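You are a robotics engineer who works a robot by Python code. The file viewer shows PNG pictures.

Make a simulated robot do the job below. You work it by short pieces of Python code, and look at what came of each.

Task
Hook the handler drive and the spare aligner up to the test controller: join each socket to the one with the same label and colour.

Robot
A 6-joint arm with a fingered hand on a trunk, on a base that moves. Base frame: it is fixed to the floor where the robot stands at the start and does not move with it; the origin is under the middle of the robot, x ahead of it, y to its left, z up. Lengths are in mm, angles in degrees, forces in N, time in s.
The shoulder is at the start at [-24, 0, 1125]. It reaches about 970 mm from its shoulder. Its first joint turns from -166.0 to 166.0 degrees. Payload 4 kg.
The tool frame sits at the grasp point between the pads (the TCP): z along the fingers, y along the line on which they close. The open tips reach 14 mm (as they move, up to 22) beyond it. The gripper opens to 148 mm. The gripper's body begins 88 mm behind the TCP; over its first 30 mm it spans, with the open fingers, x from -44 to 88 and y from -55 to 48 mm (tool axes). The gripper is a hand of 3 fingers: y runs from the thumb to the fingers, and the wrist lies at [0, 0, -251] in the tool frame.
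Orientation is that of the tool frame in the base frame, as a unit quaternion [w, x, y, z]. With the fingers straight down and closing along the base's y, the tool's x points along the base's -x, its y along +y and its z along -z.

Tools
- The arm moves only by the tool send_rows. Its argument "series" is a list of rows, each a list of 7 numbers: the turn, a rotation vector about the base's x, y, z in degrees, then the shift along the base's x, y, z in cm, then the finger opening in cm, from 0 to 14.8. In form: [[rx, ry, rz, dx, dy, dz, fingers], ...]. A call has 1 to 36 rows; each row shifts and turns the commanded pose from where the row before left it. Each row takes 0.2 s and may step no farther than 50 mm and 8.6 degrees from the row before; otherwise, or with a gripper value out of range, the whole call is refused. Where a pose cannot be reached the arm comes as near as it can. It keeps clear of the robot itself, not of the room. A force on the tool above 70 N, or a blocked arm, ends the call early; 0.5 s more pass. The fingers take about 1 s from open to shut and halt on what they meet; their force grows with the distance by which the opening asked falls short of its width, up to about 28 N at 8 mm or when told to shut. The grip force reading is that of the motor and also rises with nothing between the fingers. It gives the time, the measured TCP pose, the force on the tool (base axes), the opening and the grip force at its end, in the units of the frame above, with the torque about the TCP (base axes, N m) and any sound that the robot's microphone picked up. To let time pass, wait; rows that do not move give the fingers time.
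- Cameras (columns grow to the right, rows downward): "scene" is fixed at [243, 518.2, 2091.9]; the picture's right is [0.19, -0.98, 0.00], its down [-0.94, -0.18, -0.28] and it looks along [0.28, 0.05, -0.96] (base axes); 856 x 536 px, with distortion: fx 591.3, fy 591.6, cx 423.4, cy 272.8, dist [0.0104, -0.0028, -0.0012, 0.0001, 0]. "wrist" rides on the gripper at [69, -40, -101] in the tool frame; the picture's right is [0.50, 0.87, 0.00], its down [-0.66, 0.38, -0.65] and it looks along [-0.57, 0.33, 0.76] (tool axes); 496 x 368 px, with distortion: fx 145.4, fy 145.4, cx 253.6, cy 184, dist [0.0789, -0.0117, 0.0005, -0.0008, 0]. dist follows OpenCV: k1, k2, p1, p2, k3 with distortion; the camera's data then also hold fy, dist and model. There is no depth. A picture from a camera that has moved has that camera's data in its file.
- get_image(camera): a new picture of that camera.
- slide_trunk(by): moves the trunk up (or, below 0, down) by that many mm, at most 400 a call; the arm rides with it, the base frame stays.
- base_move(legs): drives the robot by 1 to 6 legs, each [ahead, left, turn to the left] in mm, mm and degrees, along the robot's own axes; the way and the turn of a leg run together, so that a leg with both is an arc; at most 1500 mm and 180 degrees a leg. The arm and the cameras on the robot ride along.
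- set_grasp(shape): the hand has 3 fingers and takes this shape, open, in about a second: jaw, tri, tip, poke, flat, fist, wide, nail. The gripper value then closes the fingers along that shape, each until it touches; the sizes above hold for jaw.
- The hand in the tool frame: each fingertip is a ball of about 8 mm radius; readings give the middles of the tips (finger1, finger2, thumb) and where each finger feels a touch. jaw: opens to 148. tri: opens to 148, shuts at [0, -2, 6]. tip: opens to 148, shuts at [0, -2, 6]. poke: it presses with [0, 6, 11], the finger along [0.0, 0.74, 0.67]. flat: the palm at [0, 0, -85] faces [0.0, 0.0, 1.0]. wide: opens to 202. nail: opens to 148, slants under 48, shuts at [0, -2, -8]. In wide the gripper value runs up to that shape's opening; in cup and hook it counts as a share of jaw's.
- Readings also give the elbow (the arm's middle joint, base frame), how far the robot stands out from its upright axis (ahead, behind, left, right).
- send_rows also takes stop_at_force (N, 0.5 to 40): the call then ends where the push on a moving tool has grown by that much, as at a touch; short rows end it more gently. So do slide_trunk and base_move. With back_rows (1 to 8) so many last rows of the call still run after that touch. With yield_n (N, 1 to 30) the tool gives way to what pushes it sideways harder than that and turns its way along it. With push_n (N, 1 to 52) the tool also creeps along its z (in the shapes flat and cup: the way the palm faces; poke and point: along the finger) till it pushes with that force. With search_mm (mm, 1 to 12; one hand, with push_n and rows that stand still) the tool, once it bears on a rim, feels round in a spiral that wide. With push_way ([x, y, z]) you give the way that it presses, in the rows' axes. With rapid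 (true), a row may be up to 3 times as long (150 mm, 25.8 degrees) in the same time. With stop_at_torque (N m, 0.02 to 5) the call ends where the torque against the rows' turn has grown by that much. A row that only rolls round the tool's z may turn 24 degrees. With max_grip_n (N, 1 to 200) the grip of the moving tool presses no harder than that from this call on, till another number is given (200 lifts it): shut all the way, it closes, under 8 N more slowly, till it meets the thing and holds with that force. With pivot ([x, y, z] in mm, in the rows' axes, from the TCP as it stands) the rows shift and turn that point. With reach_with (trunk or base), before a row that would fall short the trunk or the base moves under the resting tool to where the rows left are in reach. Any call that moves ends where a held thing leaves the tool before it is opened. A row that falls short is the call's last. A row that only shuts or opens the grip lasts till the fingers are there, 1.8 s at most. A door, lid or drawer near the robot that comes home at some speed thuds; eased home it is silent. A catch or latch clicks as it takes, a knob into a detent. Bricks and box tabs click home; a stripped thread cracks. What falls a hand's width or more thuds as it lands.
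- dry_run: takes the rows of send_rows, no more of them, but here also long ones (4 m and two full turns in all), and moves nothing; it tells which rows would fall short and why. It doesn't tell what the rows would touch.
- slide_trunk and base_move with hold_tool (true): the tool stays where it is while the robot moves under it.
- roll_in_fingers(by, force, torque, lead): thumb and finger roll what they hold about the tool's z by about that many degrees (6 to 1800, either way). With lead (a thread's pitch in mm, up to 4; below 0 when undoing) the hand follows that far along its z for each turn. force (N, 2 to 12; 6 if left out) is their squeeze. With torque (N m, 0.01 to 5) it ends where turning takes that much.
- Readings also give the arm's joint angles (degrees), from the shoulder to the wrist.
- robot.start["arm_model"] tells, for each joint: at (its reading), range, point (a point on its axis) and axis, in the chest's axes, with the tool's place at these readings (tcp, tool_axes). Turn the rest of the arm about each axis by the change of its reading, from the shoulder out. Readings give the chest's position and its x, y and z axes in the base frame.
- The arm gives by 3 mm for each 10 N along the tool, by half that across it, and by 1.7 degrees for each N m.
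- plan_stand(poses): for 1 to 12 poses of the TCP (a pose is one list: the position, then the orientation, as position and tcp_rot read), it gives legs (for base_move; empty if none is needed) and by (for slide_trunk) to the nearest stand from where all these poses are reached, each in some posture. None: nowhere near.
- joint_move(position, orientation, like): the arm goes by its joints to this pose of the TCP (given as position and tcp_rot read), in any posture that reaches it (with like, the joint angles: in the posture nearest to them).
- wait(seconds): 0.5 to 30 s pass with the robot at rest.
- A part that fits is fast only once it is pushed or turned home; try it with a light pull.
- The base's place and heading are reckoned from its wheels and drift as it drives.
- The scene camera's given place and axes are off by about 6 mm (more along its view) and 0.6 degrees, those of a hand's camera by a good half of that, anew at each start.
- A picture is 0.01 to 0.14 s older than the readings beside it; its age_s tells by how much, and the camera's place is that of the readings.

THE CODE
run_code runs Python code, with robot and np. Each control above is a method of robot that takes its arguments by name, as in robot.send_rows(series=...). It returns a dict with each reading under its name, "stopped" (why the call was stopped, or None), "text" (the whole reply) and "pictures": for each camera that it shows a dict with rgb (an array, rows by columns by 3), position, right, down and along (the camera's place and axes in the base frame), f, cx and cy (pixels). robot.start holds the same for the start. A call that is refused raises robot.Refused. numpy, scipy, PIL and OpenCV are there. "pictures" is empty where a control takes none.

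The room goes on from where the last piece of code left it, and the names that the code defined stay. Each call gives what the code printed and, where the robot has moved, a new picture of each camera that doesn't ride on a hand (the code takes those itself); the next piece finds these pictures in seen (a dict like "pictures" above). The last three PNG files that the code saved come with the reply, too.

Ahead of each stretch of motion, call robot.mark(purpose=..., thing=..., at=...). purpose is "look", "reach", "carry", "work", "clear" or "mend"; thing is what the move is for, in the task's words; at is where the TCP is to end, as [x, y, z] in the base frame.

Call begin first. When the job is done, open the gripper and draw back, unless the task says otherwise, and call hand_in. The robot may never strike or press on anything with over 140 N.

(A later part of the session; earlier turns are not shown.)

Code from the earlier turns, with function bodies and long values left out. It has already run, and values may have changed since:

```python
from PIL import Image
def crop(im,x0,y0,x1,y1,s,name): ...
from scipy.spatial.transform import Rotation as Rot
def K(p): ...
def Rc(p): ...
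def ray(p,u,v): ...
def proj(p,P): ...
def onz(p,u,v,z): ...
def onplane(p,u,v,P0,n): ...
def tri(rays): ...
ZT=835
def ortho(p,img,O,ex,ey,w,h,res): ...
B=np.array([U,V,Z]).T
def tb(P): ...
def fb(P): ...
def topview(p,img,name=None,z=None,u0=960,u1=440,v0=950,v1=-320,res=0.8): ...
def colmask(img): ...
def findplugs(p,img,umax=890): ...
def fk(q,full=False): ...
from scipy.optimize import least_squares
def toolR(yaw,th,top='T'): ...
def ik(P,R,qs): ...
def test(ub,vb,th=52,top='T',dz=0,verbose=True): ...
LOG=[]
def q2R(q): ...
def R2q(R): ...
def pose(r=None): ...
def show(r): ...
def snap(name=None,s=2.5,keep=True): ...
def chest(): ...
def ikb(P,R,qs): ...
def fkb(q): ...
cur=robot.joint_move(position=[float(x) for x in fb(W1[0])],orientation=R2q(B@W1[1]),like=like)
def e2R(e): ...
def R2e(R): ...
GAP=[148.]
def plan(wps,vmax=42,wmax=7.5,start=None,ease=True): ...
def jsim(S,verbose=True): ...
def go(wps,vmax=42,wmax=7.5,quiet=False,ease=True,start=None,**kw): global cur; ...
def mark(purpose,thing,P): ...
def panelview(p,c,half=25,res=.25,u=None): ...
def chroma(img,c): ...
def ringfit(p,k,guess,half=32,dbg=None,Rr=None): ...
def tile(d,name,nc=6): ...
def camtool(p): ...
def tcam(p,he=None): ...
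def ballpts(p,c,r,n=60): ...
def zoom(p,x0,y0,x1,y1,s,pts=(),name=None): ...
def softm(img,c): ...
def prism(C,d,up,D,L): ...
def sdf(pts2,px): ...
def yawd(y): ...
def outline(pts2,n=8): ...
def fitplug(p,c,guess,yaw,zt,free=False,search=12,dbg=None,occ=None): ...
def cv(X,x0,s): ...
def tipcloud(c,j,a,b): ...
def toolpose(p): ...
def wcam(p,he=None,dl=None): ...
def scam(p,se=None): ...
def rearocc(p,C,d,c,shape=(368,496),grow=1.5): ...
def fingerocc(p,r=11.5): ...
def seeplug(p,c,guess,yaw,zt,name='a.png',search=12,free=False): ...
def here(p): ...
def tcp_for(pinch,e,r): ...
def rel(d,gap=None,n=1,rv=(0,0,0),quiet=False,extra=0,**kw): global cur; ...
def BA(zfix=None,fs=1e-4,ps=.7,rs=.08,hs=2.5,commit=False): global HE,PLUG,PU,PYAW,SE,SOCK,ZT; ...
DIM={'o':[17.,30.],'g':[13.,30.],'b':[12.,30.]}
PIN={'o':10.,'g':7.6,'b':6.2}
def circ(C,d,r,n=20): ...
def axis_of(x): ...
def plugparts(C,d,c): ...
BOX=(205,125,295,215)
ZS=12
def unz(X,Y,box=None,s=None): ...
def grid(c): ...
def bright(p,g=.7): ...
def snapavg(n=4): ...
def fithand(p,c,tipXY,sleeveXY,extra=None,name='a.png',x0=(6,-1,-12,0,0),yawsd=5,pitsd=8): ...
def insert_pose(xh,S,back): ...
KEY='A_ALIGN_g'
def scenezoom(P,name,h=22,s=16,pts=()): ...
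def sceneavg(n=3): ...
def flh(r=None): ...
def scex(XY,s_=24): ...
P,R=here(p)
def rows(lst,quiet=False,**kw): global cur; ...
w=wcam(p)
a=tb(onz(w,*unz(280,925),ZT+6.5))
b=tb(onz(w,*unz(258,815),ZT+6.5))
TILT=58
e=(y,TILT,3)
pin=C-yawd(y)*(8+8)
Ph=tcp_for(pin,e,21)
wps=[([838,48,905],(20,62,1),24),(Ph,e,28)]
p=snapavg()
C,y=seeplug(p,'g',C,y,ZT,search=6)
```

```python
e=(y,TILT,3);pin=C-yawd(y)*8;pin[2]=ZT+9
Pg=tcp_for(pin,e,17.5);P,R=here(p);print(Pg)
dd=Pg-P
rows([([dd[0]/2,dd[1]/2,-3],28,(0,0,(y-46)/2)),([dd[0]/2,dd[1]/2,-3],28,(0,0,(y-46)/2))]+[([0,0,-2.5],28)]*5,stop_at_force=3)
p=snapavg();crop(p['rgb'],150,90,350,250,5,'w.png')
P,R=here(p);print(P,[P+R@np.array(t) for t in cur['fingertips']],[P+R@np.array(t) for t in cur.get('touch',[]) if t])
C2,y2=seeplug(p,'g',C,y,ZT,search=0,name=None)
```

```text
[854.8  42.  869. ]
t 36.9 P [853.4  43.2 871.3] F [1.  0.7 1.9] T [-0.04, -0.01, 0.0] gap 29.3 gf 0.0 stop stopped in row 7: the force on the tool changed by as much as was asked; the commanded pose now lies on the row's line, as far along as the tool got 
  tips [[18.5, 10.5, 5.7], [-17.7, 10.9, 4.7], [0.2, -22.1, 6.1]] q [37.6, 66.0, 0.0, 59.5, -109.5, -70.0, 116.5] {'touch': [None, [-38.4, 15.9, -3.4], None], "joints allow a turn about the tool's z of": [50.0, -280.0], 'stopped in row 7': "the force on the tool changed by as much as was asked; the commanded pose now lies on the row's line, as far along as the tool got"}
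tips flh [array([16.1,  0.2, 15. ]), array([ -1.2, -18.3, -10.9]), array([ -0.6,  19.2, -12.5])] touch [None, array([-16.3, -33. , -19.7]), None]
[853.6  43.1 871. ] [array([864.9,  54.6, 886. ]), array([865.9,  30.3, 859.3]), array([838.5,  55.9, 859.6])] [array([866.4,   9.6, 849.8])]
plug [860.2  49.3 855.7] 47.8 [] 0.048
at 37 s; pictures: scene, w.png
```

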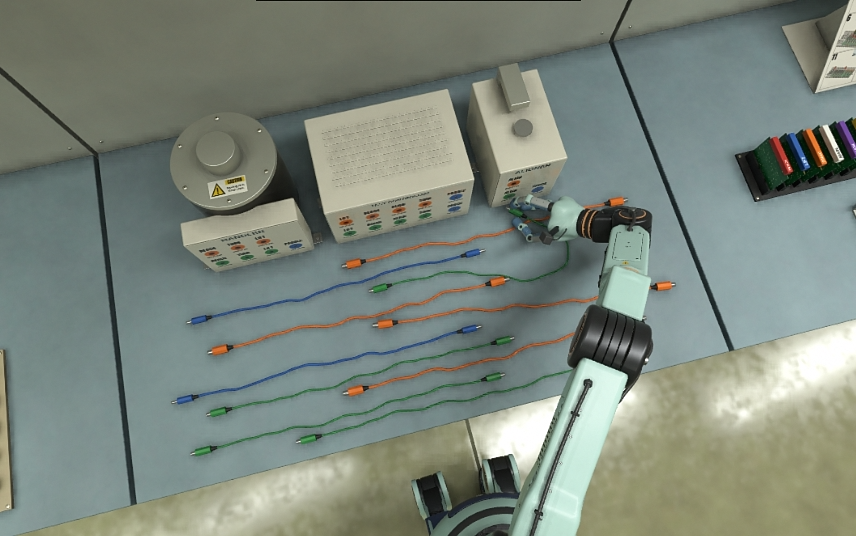

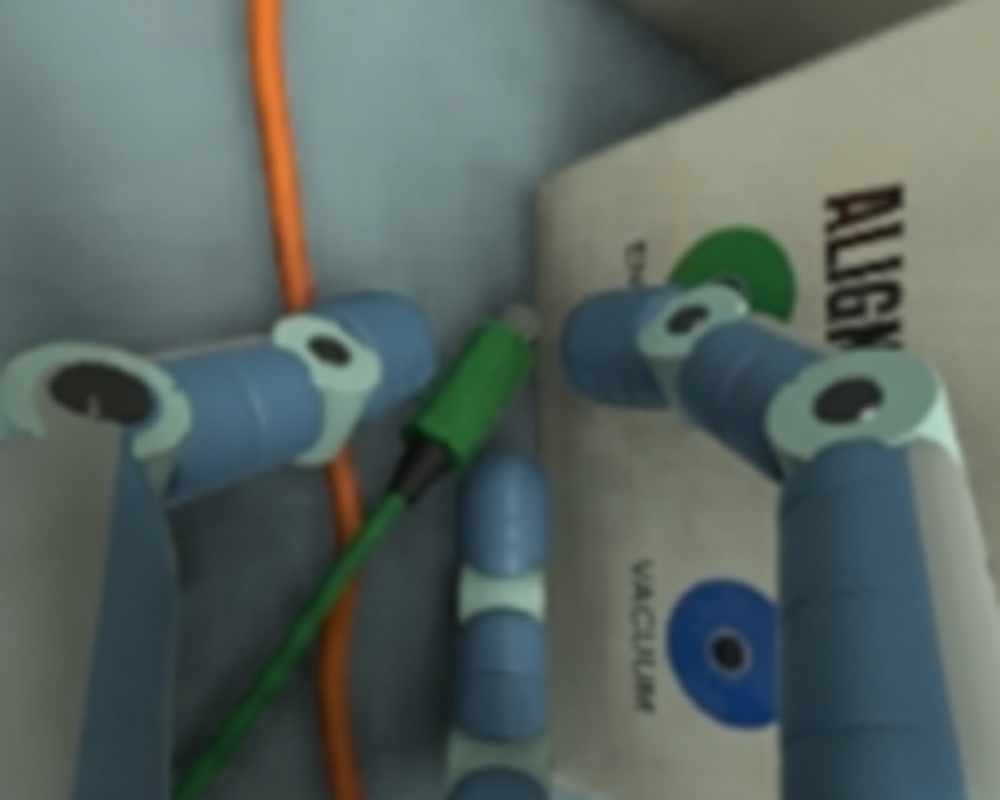

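```python
TILT=53;NB=e2R([0,TILT,0])
e=(y,TILT,2.5);pin=C2-yawd(y)*8;pin[2]=ZT+8.6
Pg=tcp_for(pin,e,21);Pg[:2]=tcp_for(pin,e,17)[:2];print(Pg)
go([(Pg,e,28)],vmax=4,wmax=3,start=here(p),quiet=True,ease=False)
rel([0,0,0],n=2,push_n=3,push_way=[0,0,-1]);flh()
rows([([0,0,-1.0],24),([0,0,-1.0],0),([0,0,0],0)],max_grip_n=6)
p=snapavg();Image.fromarray(grid(zoom(bright(p),*BOX,ZS))).save('a.png')
P,R=here(p);print(P,[P+R@np.array(t) for t in cur['fingertips']])
```

```text
[855.2  43.1 870. ]
t 38.7 P [854.9  42.8 871.5] F [0.5 0.6 4.1] T [-0.01, -0.05, 0.04] gap 27.9 gf 0.0 stop None 
  tips [[18.5, 10.5, 5.7], [-17.2, 11.4, 6.4], [0.2, -22.1, 6.1]] q [36.7, 64.2, 0.0, 60.3, -113.3, -66.9, 119.0] {'mean force': [-0.69, 1.38, 3.9], 'touch': [None, [-25.5, 10.1, 11.4], None], "joints allow a turn about the tool's z of": [50.0, -290.0]}
tips flh [array([17.4,  0.2, 13.6]), array([ -0.4, -18.5, -11.2]), array([ -1.7,  19.2, -12.4])] touch [None, array([ -1.1, -21.5, -20.5]), None]
t 39.8 P [855.1  42.4 869.3] F [-0.2  0.6  0.4] T [-0.02, 0.02, 0.0] gap 23.3 gf 2.9 stop None 
  tips [[14.0, 8.2, 4.1], [-13.6, 8.0, 3.6], [-0.1, -17.0, 5.5]] q [36.6, 64.5, 0.0, 59.9, -113.3, -66.9, 119.1] {'touch': [None, [-9.6, 2.1, 4.6], [-3.6, -10.7, 5.3]], "joints allow a turn about the tool's z of": [50.0, -290.0]}
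tips flh [array([13. , -0.1, 10.5]), array([ -1.8, -13.7,  -8.4]), array([ -0.8,  14.7, -10.2])] touch [None, array([-0.7, -6.6, -8.6]), array([ -0.9,   7.5, -10. ])]
[856.2  42.5 869.7] [array([865.4,  51.7, 880.2]), array([864.9,  32.2, 860.7]), array([844.6,  52.2, 860.2])]
at 40 s; pictures: scene, a.png
```

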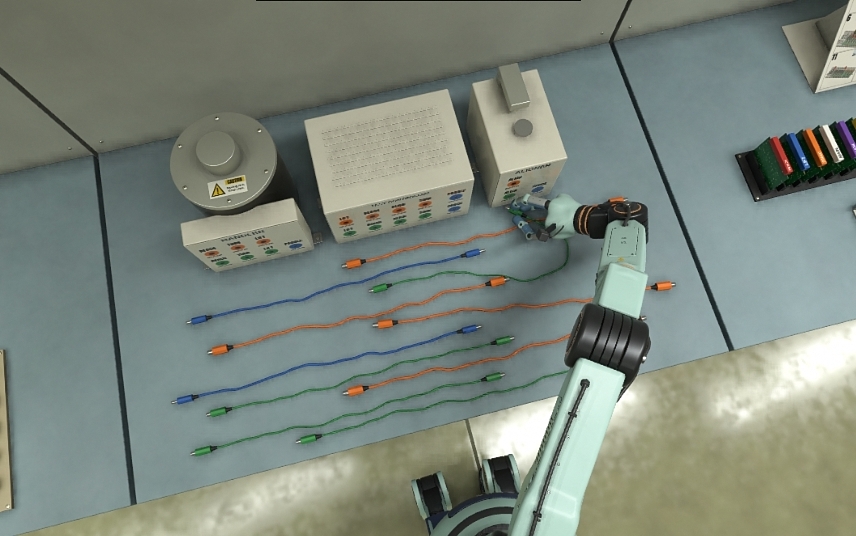

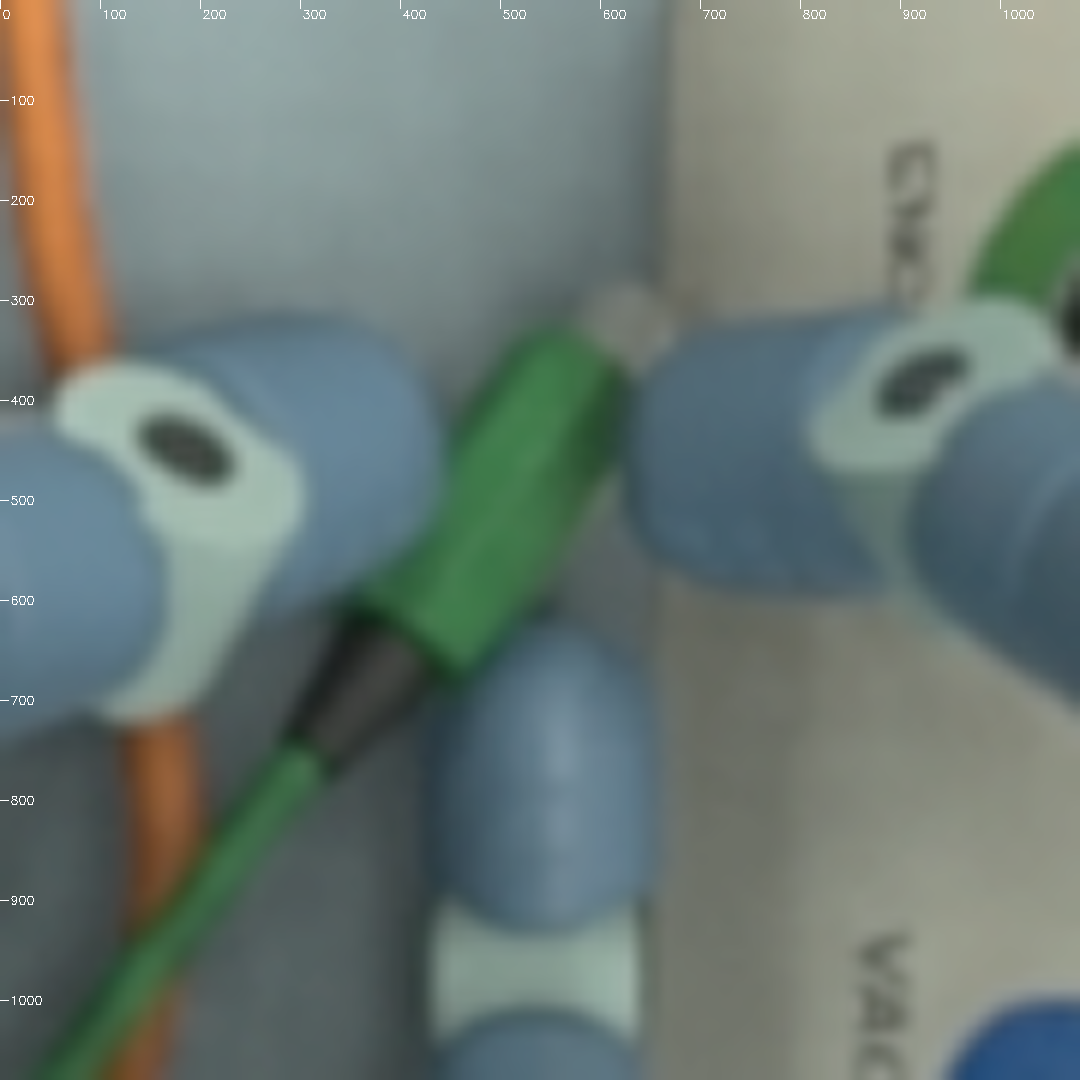

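```python
def fithand(p,c,tipXY,sleeveXY,extra=None,name='a.png',x0=(6,-1,-12,0,0),yawsd=6,pitsd=10,b_=8.):
    t=tcam(p);a=unz(*tipXY);b=None if sleeveXY is None else unz(*sleeveXY);D=DIM[c][0]
    tips=np.array(p['state']['fingertips'])
    def f(x):
        C,d=axis_of(x);o=[(proj(t,C+d*24)[0]-a)/.35]
        if b is not None: o.append((proj(t,C-d*26.5)[0]-b)/.4)
        ds=[np.linalg.norm(np.cross(v-C,d)) for v in tips];o.append([(ds[1]-ds[2])/1.2,((ds[1]+ds[2])/2-D/2-b_)/2])
        o.append([x[3]/yawsd,x[4]/pitsd])
        if extra: o.append(extra(C,d))
        return np.concatenate(o)
    s=least_squares(f,np.array(x0,float));x=s.x;C,d=axis_of(x);cov=np.linalg.inv(s.jac.T@s.jac)
    m=NB@(tips[1]+tips[2])/2;dn=NB@d;ax=x[:3]+dn*((m-x[:3])@dn)
    print('centre',x[:3],'yaw,pitch',x[3:],'sd',np.sqrt(np.diag(cov)),'tip',NB@(C+27*d),'| pair dist',np.linalg.norm(tips[1]-tips[2]).round(1),'axis below pair',(m-ax)[2].round(1),'pinch from rear',(15+(m-x[:3])@dn).round(1),'res',s.fun)
    if name: Image.fromarray(grid(zoom(bright(p),*BOX,ZS,np.vstack([outline(proj(t,q),2) for q in plugparts(C,d,c)])))).save(name)
    return x
xh=fithand(p,'g',(622,328),(312,760))
C,d=axis_of(xh);print(P+R@C,P+R@(C+27*d),P+R@(C-27*d))
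```

```text
centre [  7.8   0.1 -12.6] yaw,pitch [-1.  -5.2] sd [0.7 0.6 1.1 0.8 1.2] tip [ 34.7  -0.3 -15. ] | pair dist 28.5 axis below pair 2.5 pinch from rear 5.7 res [ 0.  -0.  -0.   0.  -0.1 -0.  -0.2 -0.5]
[861.   48.8 857.1] [879.4  68.4 854.8] [842.6  29.2 859.4]
at 40 s; pictures: a.png
```

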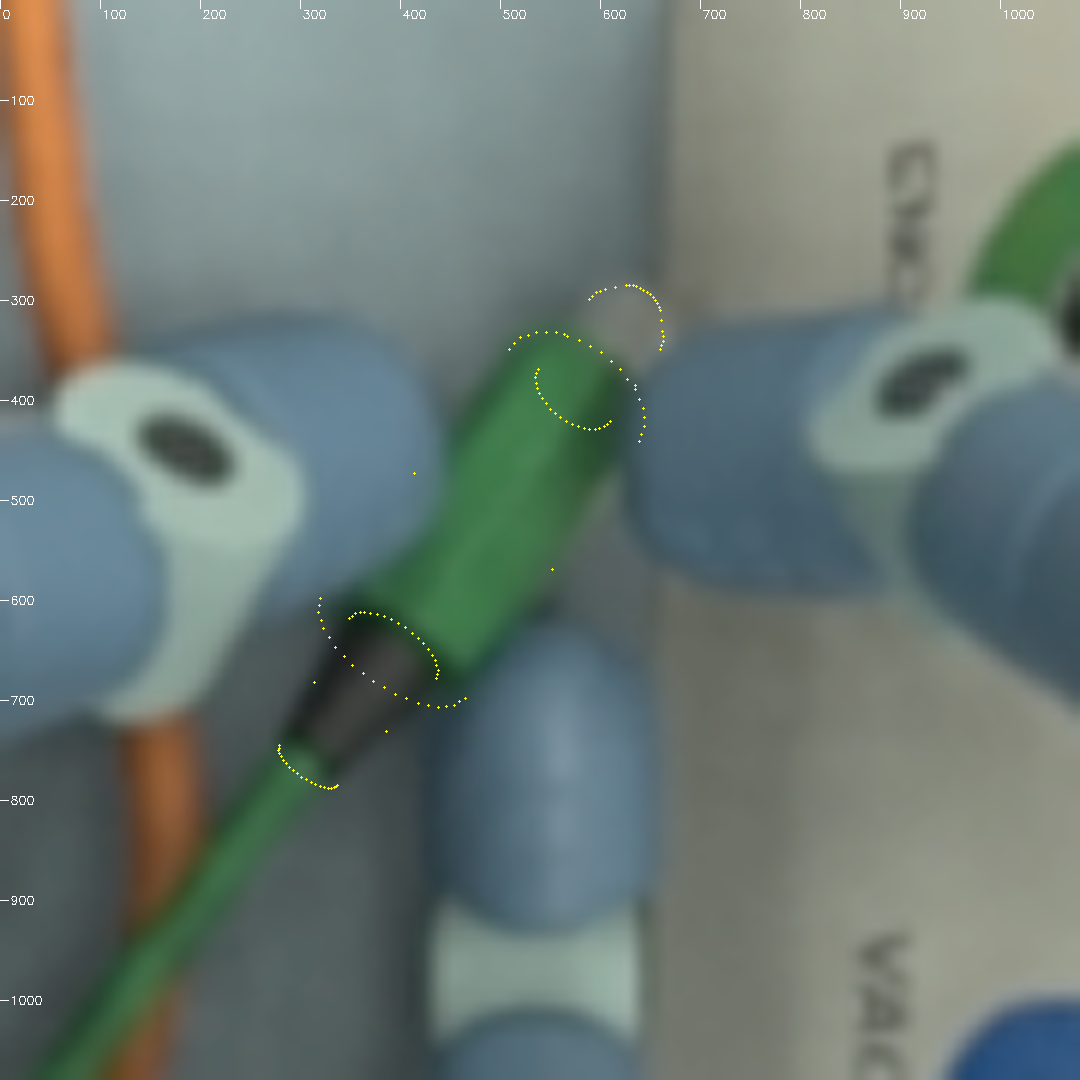

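```python
S=np.array([884.3,62.8,898.2])
Pi,ei=insert_pose(xh,S,6);print(Pi,ei)
mark('carry','green lead',Pi)
go([([846,40,885],(44,54,2),0),([838,54,903],(18,58,1),0),(Pi,ei,0)],25,7,start=here(p));flh()
p=snapavg();Image.fromarray(grid(zoom(bright(p),*BOX,ZS))).save('a.png')
P,R=here(p);sp,sbox=scenezoom(P+[35,0,-10],'b.png')
S=ringfit(wcam(p),KEY,SOCK[KEY])[0];print(P,S)
```

```text
[842.4  62.5 910.1] [ 1.  58.2  0. ]
t 41.9 P [842.9  62.1 908.6] F [ 0.1 -0.5  0. ] T [-0.04, -0.01, 0.0] gap 19.1 gf 3.3 stop None 
  tips [[11.1, 7.7, 3.8], [-11.6, 8.0, 5.3], [-0.3, -16.7, 4.7]] q [27.4, 42.1, 0.0, 107.1, -42.4, -39.8, 82.4] {'touch': [None, [-10.1, 2.3, 4.6], [-3.1, -10.0, 5.0]], "joints allow a turn about the tool's z of": [90.0, -250.0]}
tips flh [array([11.1, -1.1,  8.5]), array([  0.6, -12.7,  -8. ]), array([-1.4, 14.3, -9.7])] touch [None, array([-0.9, -7. , -8.8]), array([-0.6,  7.1, -9.1])]
[842.6  62.  908.4] [884.3  62.5 898.1]
at 42 s; pictures: scene, a.png, b.png
```

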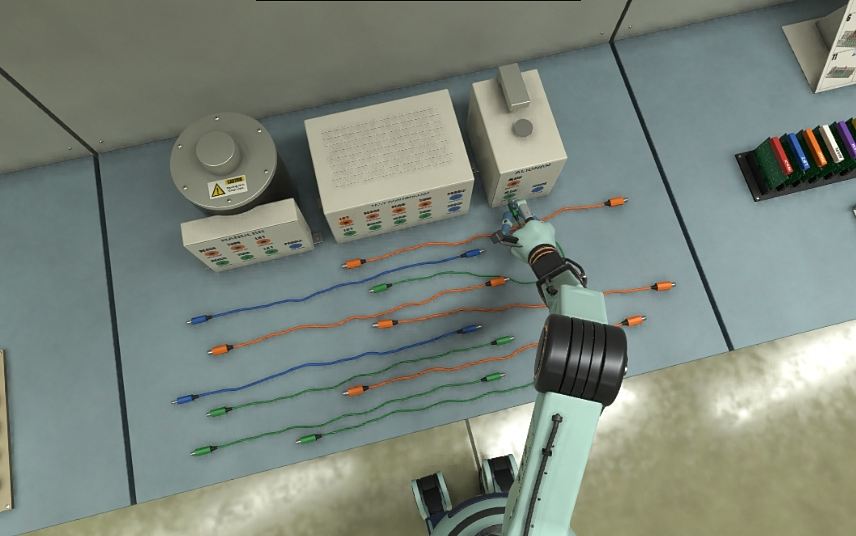

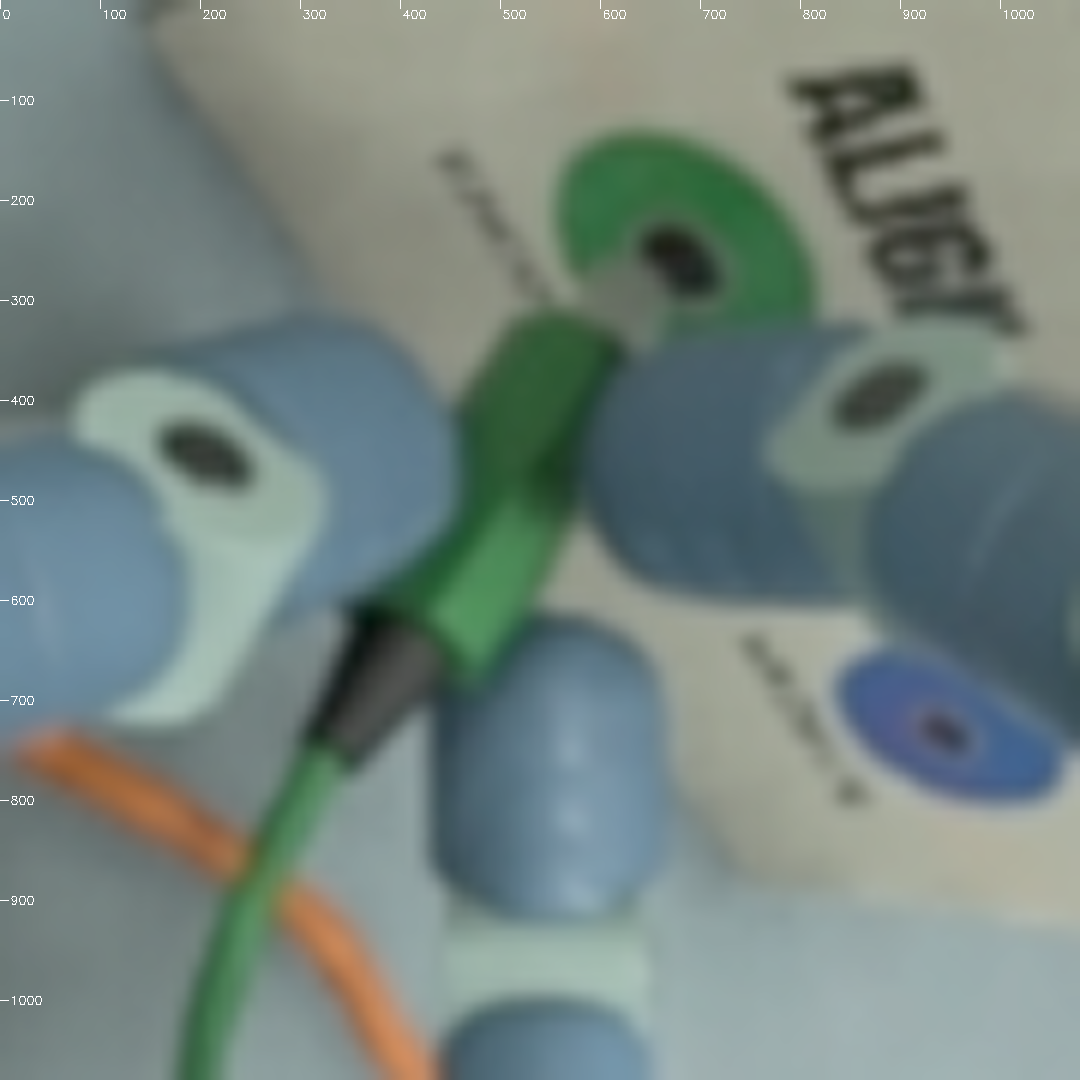

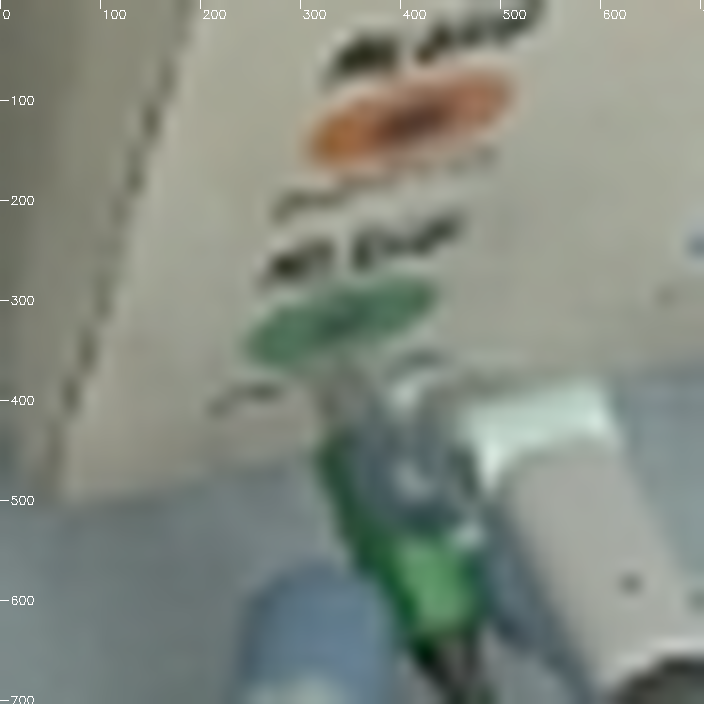

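```python
xh=fithand(p,'g',(621,307),(335,757),extra=scex((338,392)))
C,d=axis_of(xh);tip=P+R@(C+27*d);print(tip,S,np.round(R@d,3).tolist())
```

```text
centre [  8.2   1.2 -11. ] yaw,pitch [ 1.3 -7. ] sd [0.6 0.6 1.  0.8 1.1] tip [ 34.9   1.8 -14.2] | pair dist 27.2 axis below pair 1.0 pinch from rear 6.2 res [-0.3 -0.1 -0.   0.3  0.5 -0.4  0.2 -0.7  0.6 -1.3]
[878.6  64.5 897.1] [884.3  62.5 898.1] [0.998, 0.043, -0.039]
at 42 s; pictures: a.png
```

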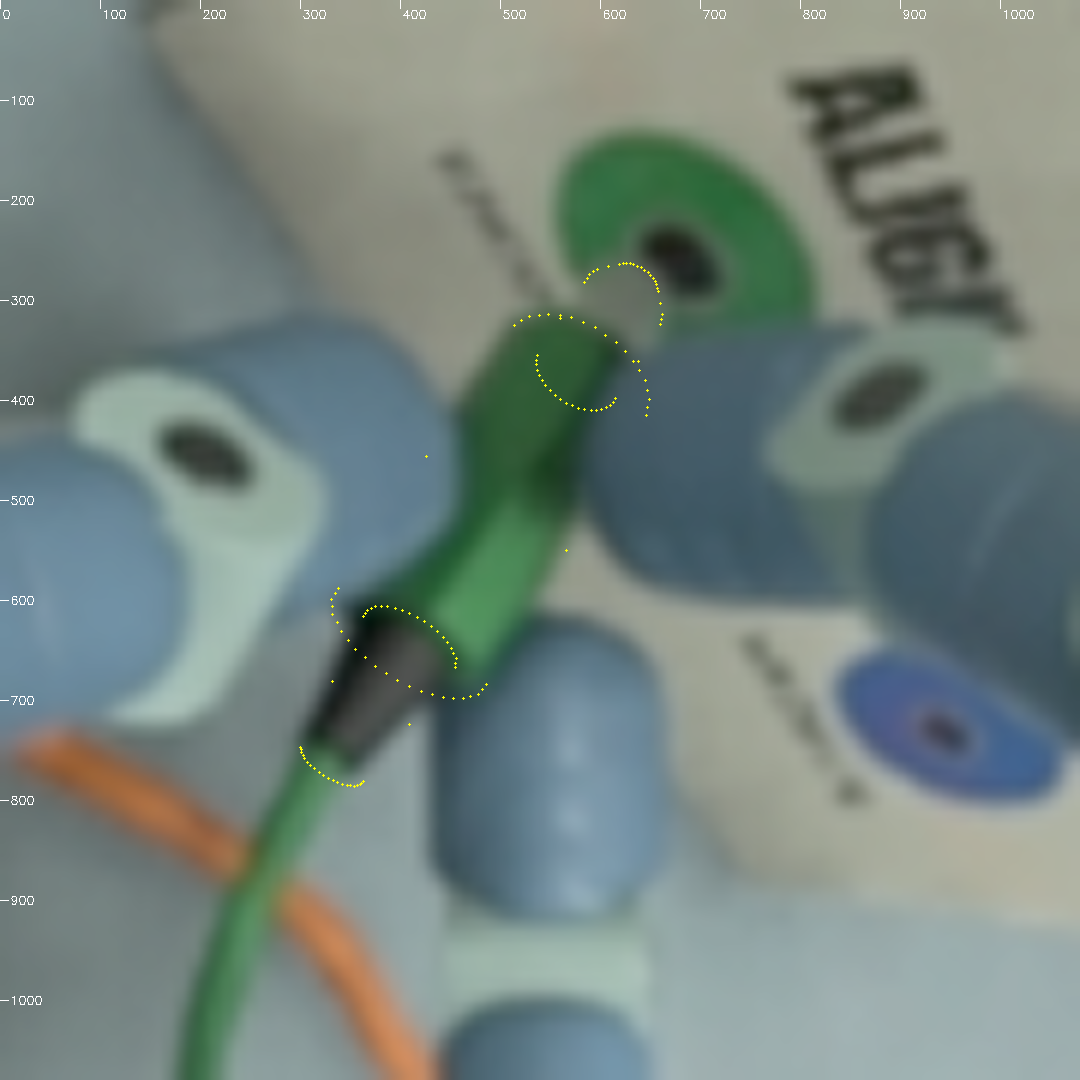

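```python
def toward(P,R,Pt,et):
    return np.array(Pt)-P,Rot.from_matrix(e2R(et)@R.T).as_rotvec(degrees=True)
Pi,ei=insert_pose(xh,S,2.5);dd,rv=toward(P,R,Pi,ei);print(dd,rv)
mark('work','green lead',Pi+[14.5,0,0])
rows([(dd,0,rv),([1,0,0],0)]+[([3,0,0],0)]*5,stop_at_force=4)
p=snapavg();Image.fromarray(grid(zoom(bright(p),*BOX,ZS))).save('a.png');print(here(p)[0],Pi)
```

```text
[ 2.7 -0.5 -0.4] [-0.1 -2.2 -2.4]
t 43.9 P [856.1  63.1 908.1] F [-0.5 -0.3 -0.4] T [-0.01, 0.04, 0.0] gap 6.1 gf 0.1 stop stopped in row 7: the held thing left the tool; the commanded pose is now the measured one 
  tips [[10.1, 6.3, 6.4], [-8.8, 6.4, 6.0], [0.0, -10.9, 6.8]] q [25.9, 43.6, 0.0, 106.1, -35.2, -41.2, 78.4] {"joints allow a turn about the tool's z of": [90.0, -250.0], 'stopped in row 7': 'the held thing left the tool; the commanded pose is now the measured one'}
tips flh [array([12.3, -0.4,  5.6]), array([ 2.1, -9.9, -7.1]), array([ 2.2,  9.4, -8.4])] touch []
[855.5  62.9 907.9] [845.3  61.5 908. ]
at 44 s; pictures: scene, a.png
```

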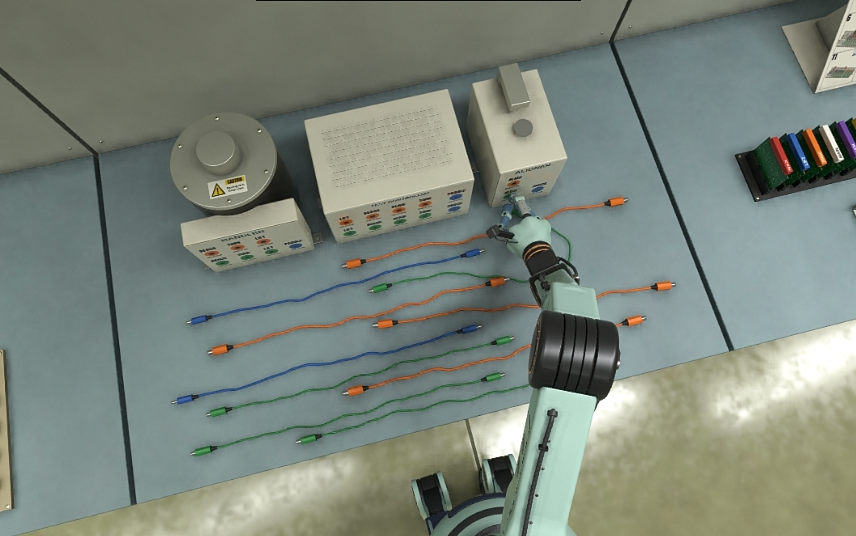

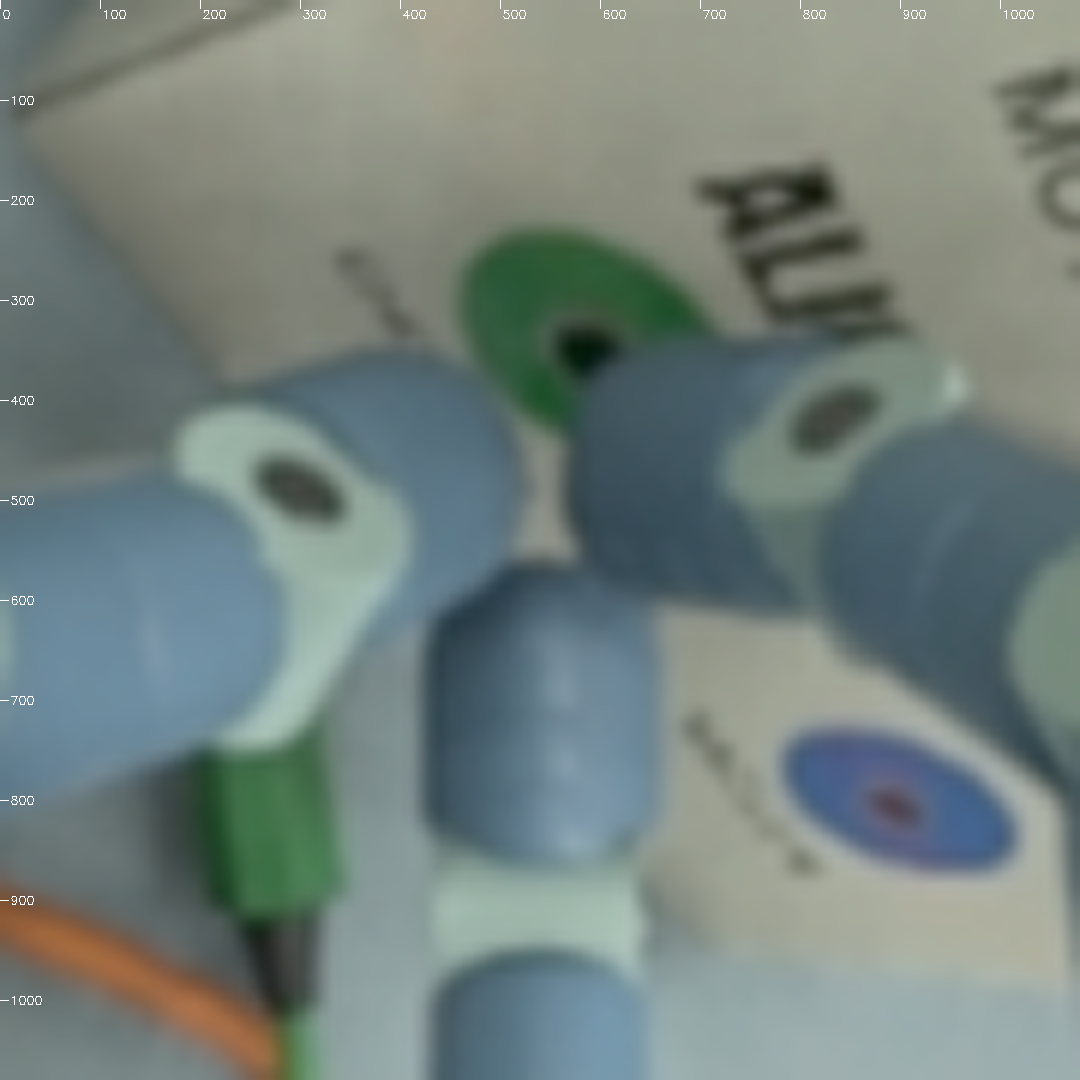

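```python
for i,l in enumerate(LOG): print(i,l['state']['time'],l['state']['finger_gap'],end=' | ')
print()
def idx(t): return [i for i,l in enumerate(LOG) if abs(l['state']['time']-t)<.01][-1]
for t,bx,s,a,b in[(13.3,(130,100),6,(712,342),(540,555)),(36.9,(150,90),5,(520,322),(398,497))]:
    w=wcam(LOG[idx(t)]);A=tb(onz(w,*unz(*a,bx,s),ZT+6.5));Bq=tb(onz(w,*unz(*b,bx,s),ZT+6.5));print(A,Bq,np.linalg.norm(A-Bq))
w=wcam(p);a=tb(onz(w,*unz(293,1018),ZT+6.5));b=tb(onz(w,*unz(280,905),ZT+6.5));print(a,b,np.degrees(np.arctan2(*(b-a)[[1,0]])))
print(ringfit(w,KEY,SOCK[KEY]))
# the holes, enlarged
out=[]
for t,k in[(21.0,'A_ALIGN_o'),(35.1,'A_ALIGN_o'),(21.0,'A_ALIGN_g'),(24.9,'A_ALIGN_g'),(23.5,'A_ALIGN_g'),(35.1,'A_X_b')]:
    w=wcam(LOG[idx(t)]);f=ringfit(w,k,SOCK[k]);o=panelview(bright(w,.6),f[0],15,.075);out.append(grid(o))
tile(out,'a.png',3)
```

```text
0 3.6 148.0 | 1 6.7 148.0 | 2 8.4 82.1 | 3 10.9 36.1 | 4 10.9 36.1 | 5 12.0 34.8 | 6 13.3 35.3 | 7 15.2 29.1 | 8 16.4 18.6 | 9 17.1 15.8 | 10 17.9 15.0 | 11 17.9 15.0 | 12 21.0 1.0 | 13 23.5 30.6 | 14 24.9 30.7 | 15 27.0 18.0 | 16 27.9 14.5 | 17 30.4 13.8 | 18 31.7 11.7 | 19 33.0 10.7 | 20 35.1 28.6 | 21 36.9 29.3 | 22 39.8 23.3 | 23 41.9 19.1 | 24 43.9 6.1 | 
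[ 761.7 -240.9  855.7] [ 761.  -193.2  855.7] 47.66542718956417
[874.4  65.8 855.7] [842.   29.6 855.7] 48.55530080891338
[836.7  22.8 855.7] [844.6  31.5 855.7] 47.89520646457033
(array([884.3,  62.5, 897.2]), np.float64(13.31960658349532), np.float64(0.09490080021751485), 0.4861111111111111, array([254.2, 154.1]))
at 44 s; pictures: a.png
```

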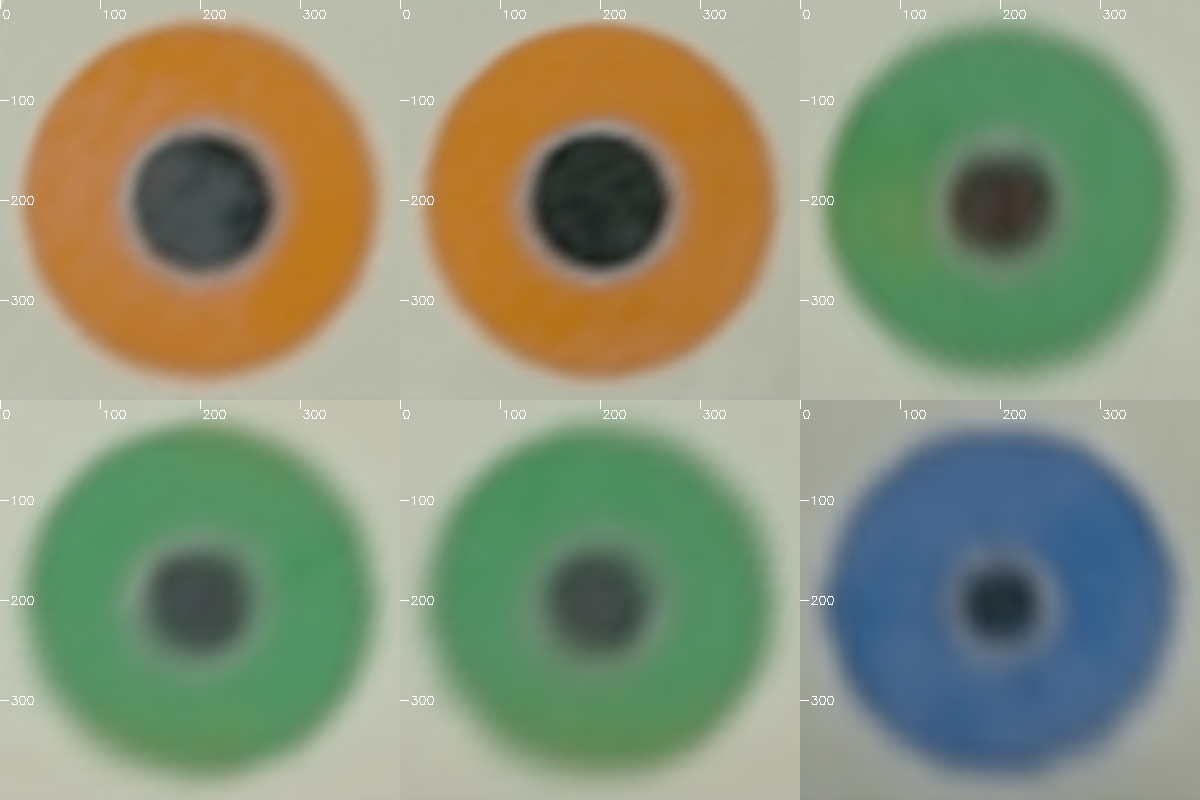

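```python
SP={'g':22.1,'b':23.,'o':22.};SS=-26.0;ST=26.
def plugparts(C,d,c):
    D,L=DIM[c];rp=PIN[c]/2
    return [np.vstack([circ(C+d*15,d,rp),circ(C+d*(ST-3),d,rp),circ(C+d*(ST-1),d,rp*.75),circ(C+d*ST,d,rp*.3)]),np.vstack([circ(C+d*15,d,D/2*1.04),circ(C-d*15,d,D/2*1.04)]),np.vstack([circ(C-d*15,d,D*.31),circ(C-d*27,d,D*.2)])]
def fithand(p,c,tipXY,sleeveXY,extra=None,name='a.png',x0=(6,-1,-12,0,0),yawsd=8,pitsd=12,b_=7.5):
    t=tcam(p);a=unz(*tipXY);b=None if sleeveXY is None else unz(*sleeveXY);D=DIM[c][0]
    tips=np.array(p['state']['fingertips'])
    def f(x):
        C,d=axis_of(x);o=[(proj(t,C+d*SP[c])[0]-a)/.35]
        if b is not None: o.append((proj(t,C+d*SS)[0]-b)/.4)
        ds=[np.linalg.norm(np.cross(v-C,d)) for v in tips];o.append([(ds[1]-ds[2])/1.2,((ds[1]+ds[2])/2-D/2-b_)/2])
        o.append([x[3]/yawsd,x[4]/pitsd])
        if extra: o.append(extra(C,d))
        return np.concatenate(o)
    s=least_squares(f,np.array(x0,float));x=s.x;C,d=axis_of(x);cov=np.linalg.inv(s.jac.T@s.jac)
    m=NB@(tips[1]+tips[2])/2;dn=NB@d;ax=x[:3]+dn*((m-x[:3])@dn)
    print('centre',x[:3],'yaw,pitch',x[3:],'sd',np.sqrt(np.diag(cov)),'tip',NB@(C+ST*d),'| pair dist',np.linalg.norm(tips[1]-tips[2]).round(1),'axis below pair',(m-ax)[2].round(1),'pinch from rear',(15+(m-x[:3])@dn).round(1),'res',s.fun)
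    if name: Image.fromarray(grid(zoom(bright(p),*BOX,ZS,np.vstack([outline(proj(t,q),2) for q in plugparts(C,d,c)])))).save(name)
    return x
def insert_pose(xh,S,back):
    e=np.array([-xh[3],TILT-xh[4],0.]);C,d=axis_of(xh)
    for i in range(5):
        a=e2R(e)@d;e[0]-=np.degrees(np.arctan2(a[1],a[0]));e[1]-=np.degrees(np.arcsin(a[2]))
    return np.array(S)-[back,0,0]-e2R(e)@(C+ST*d),e
x22=fithand(LOG[22],'g',(622,328),(312,760),name=None);P,R=here(LOG[22]);C,d=axis_of(x22);print(P+R@C,P+R@(C+26*d))
x23=fithand(LOG[23],'g',(621,307),(335,757));C,d=axis_of(x23)
P,R=here(LOG[23]);print((proj(sp,fb(P+R@(C+22*d)))[0]-sbox[:2]+.5)*16)
P,R=here(LOG[24]);print(P+R@(C+26*d),R@d)
```

```text
centre [  7.8   0.5 -11.9] yaw,pitch [ 1.3 -1.5] sd [0.6 0.6 1.1 0.9 1.4] tip [ 33.7   1.1 -12.6] | pair dist 28.5 axis below pair 2.4 pinch from rear 5.9 res [ 0.   0.   0.  -0.   0.   0.2  0.2 -0.1]
[860.7  49.  857.8] [877.8  68.6 857.3]
centre [  8.5   1.3 -10.9] yaw,pitch [ 3.6 -3. ] sd [0.6 0.6 1.  0.9 1.3] tip [ 34.4   2.9 -12.2] | pair dist 27.2 axis below pair 1.5 pinch from rear 5.9 res [ 0.   0.  -0.  -0.   0.  -0.2  0.5 -0.3]
[342.5 390. ]
[891.3  64.9 900. ] [1.  0.  0.1]
at 44 s; pictures: a.png
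```

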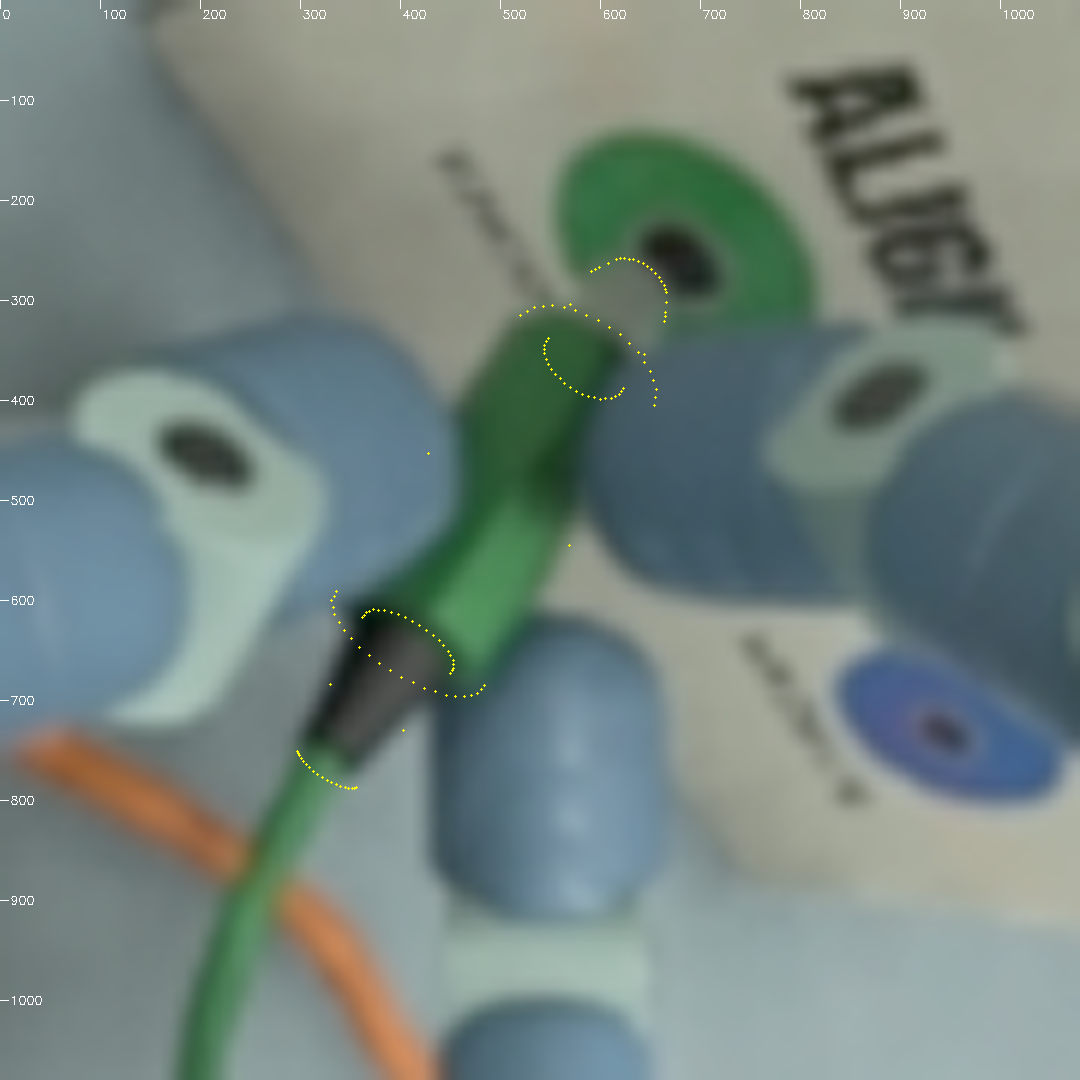

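```python
def hover_pose(C,y,c,back=6,up=14,gap=None):
    gap=gap or DIM[c][0]+15;e=(y,TILT,2.5);pin=np.array([C[0],C[1],ZT+9+up])-yawd(y)*(8+back)
    return tcp_for(pin,e,gap/2+7.3),e,gap
def grab(p,C,y,c,grip=6,behind=7.5,dz=0):
    """from the hover: fingertips down on the bench beside the plug, then close while following them down"""
    gap=GAP[0];e=(y,TILT,2.5);pin=np.array([C[0],C[1],ZT+8.9+dz])-yawd(y)*behind
    rc=(DIM[c][0]/2+8)/.866
    Pg=tcp_for(pin,e,gap/2+7.3);Pc=tcp_for(pin,e,rc);Pg[:2]=Pc[:2]
    rw,S_=plan([(Pg+[0,0,5],e,gap),(Pg,e,gap,.6)],9,3,start=here(p),ease=False)
    h=(Pc[2]-Pg[2])/10
    rw+=[[0,0,0,0,0,float(h/2),(gap-4)/10],[0,0,0,0,0,float(h/2),0],[0,0,0,0,0,0,0]]
    global cur
    cur=robot.send_rows(series=rw,max_grip_n=grip);GAP[0]=0;show(cur);flh()
def handpic(name='a.png'):
    p=snapavg();Image.fromarray(grid(zoom(bright(p),*BOX,ZS))).save(name);return p
C=np.array([854.7,42.6,ZT+6.5]);y=48
Ph,e,g=hover_pose(C,y,'g');GAP[0]=6
mark('mend','green lead',Ph)
go([([838,47,903],(20,57,1),24),(Ph,e,g)],30,7.5,start=here(p))
p=snapavg();C,y=seeplug(p,'g',C,y,ZT,search=6,name='b.png')
grab(p,C,y,'g',grip=9)
p=handpic();P,R=here(p);print(P,[P+R@np.array(t) for t in cur['fingertips']])
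```

```text
t 46.1 P [847.   33.6 884. ] F [-0.1  0.8  0.3] T [-0.01, 0.04, -0.04] gap 26.8 gf 0.1 stop None 
  tips [[19.7, 10.7, 6.3], [-17.5, 11.5, 5.4], [-0.1, -20.6, 6.1]] q [37.8, 62.8, 0.0, 60.7, -114.7, -68.3, 119.5] {"joints allow a turn about the tool's z of": [50.0, -290.0]}
plug [855.4  43.8 855.7] 48.9 [] 0.054
t 48.3 P [852.4  37.4 869.7] F [ 0.4 -0.1  0.5] T [0.01, 0.0, 0.02] gap 14.3 gf 0.0 stop None 
  tips [[8.4, 5.0, 5.6], [-14.1, 8.8, 6.5], [0.1, -16.4, 6.0]] q [37.2, 65.0, 0.0, 58.4, -114.8, -68.5, 119.4] {"joints allow a turn about the tool's z of": [50.0, -290.0]}
tips flh [array([10.4, -0.1,  4.4]), array([  0.5, -14.7, -10.1]), array([ -0.1,  14.3, -10.1])] touch []
[852.3  37.7 870.5] [array([859.4,  45.3, 874.9]), array([863.4,  28.7, 859.7]), array([841.2,  47.3, 861. ])]
at 48 s; pictures: scene, b.png, a.png
```

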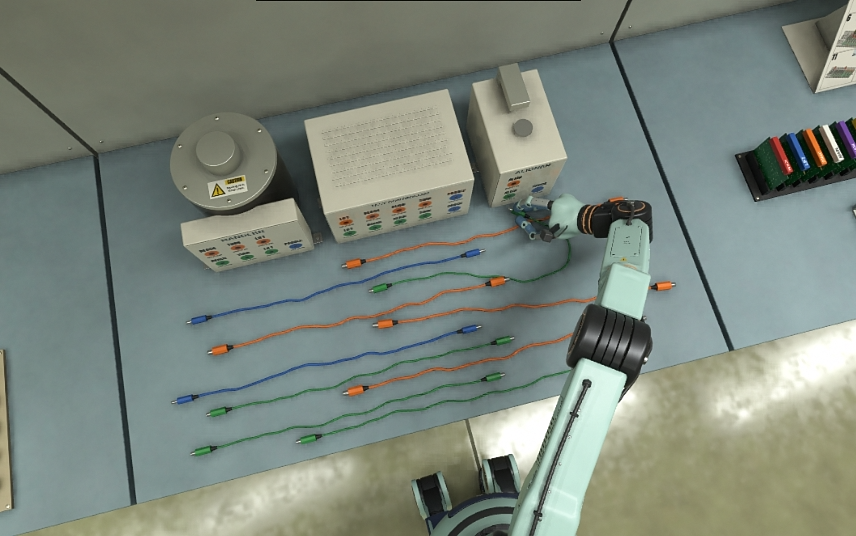

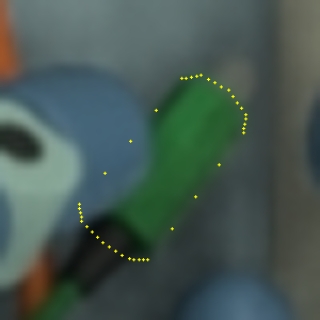

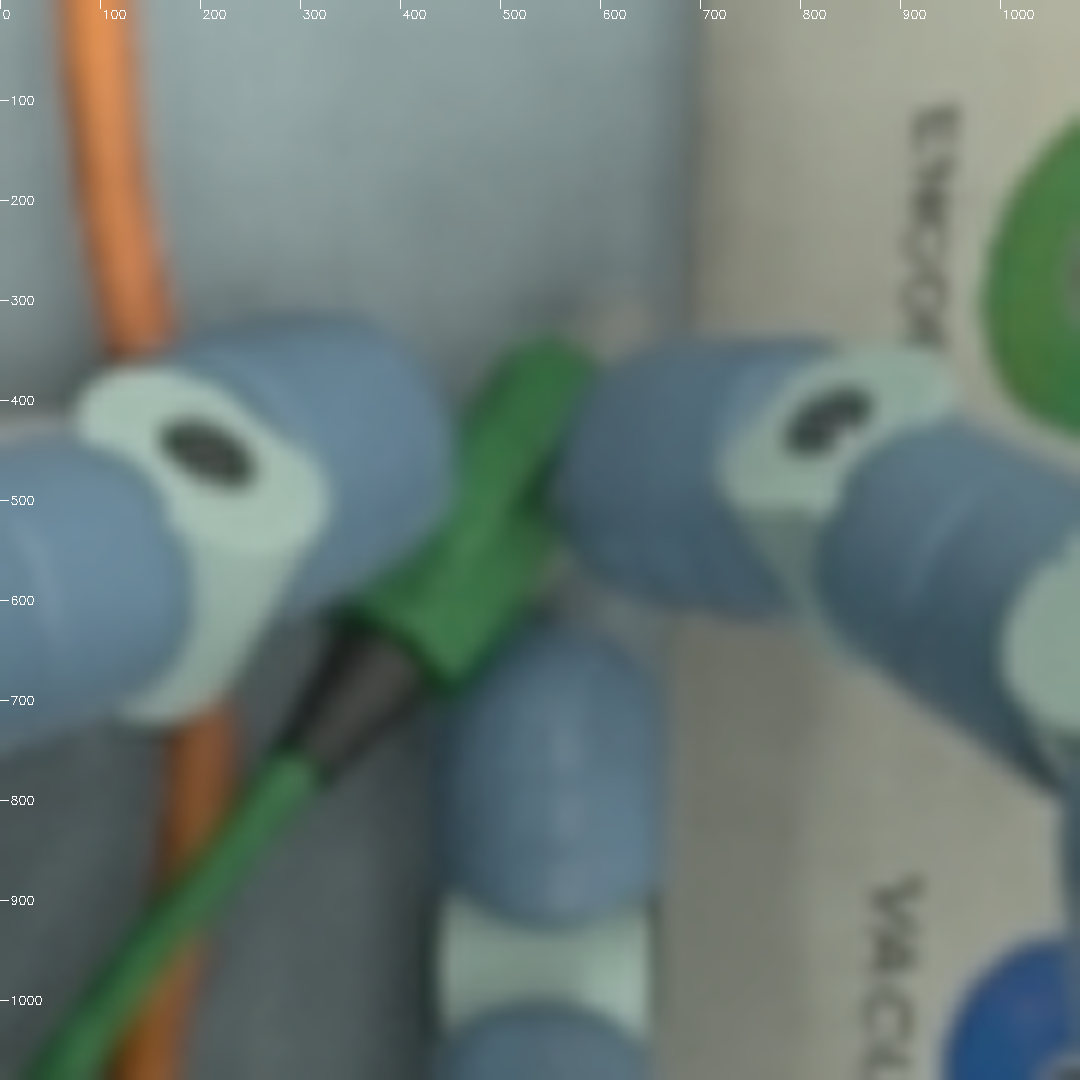

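```python
rows([([0,0,-1.5],0),([0,0,0],0),([0,0,0],0)])
p=handpic();P,R=here(p);print(P,[P+R@np.array(t) for t in cur['fingertips']])
```

```text
t 49.4 P [852.3  37.1 870.2] F [0.9 0.5 4.3] T [0.0, -0.04, -0.01] gap 11.3 gf 9.1 stop None 
  tips [[2.6, 1.5, 3.4], [-8.1, 7.8, 4.1], [-0.4, -13.2, 5.1]] q [37.2, 65.2, 0.0, 58.2, -114.7, -68.5, 119.3] {'mean force': [0.48, 0.17, 2.41], 'touch': [[-1.3, 1.4, 10.3], [-8.4, 3.3, 8.4], [-4.0, -9.5, 6.8]], "joints allow a turn about the tool's z of": [50.0, -290.0]}
tips flh [array([4.5, 0. , 0.4]), array([  1.4, -10.8,  -5. ]), array([-0.1, 11.2, -8.6])] touch [array([ 8. , -1.9, -6.5]), array([ 3.3, -7.1, -9.5]), array([  0.5,   6.2, -10.7])]
[853.   37.1 870.1] [array([856. ,  40.5, 870.5]), array([861.9,  31.2, 864.7]), array([844.2,  44.6, 862. ])]
at 49 s; pictures: scene, a.png
```

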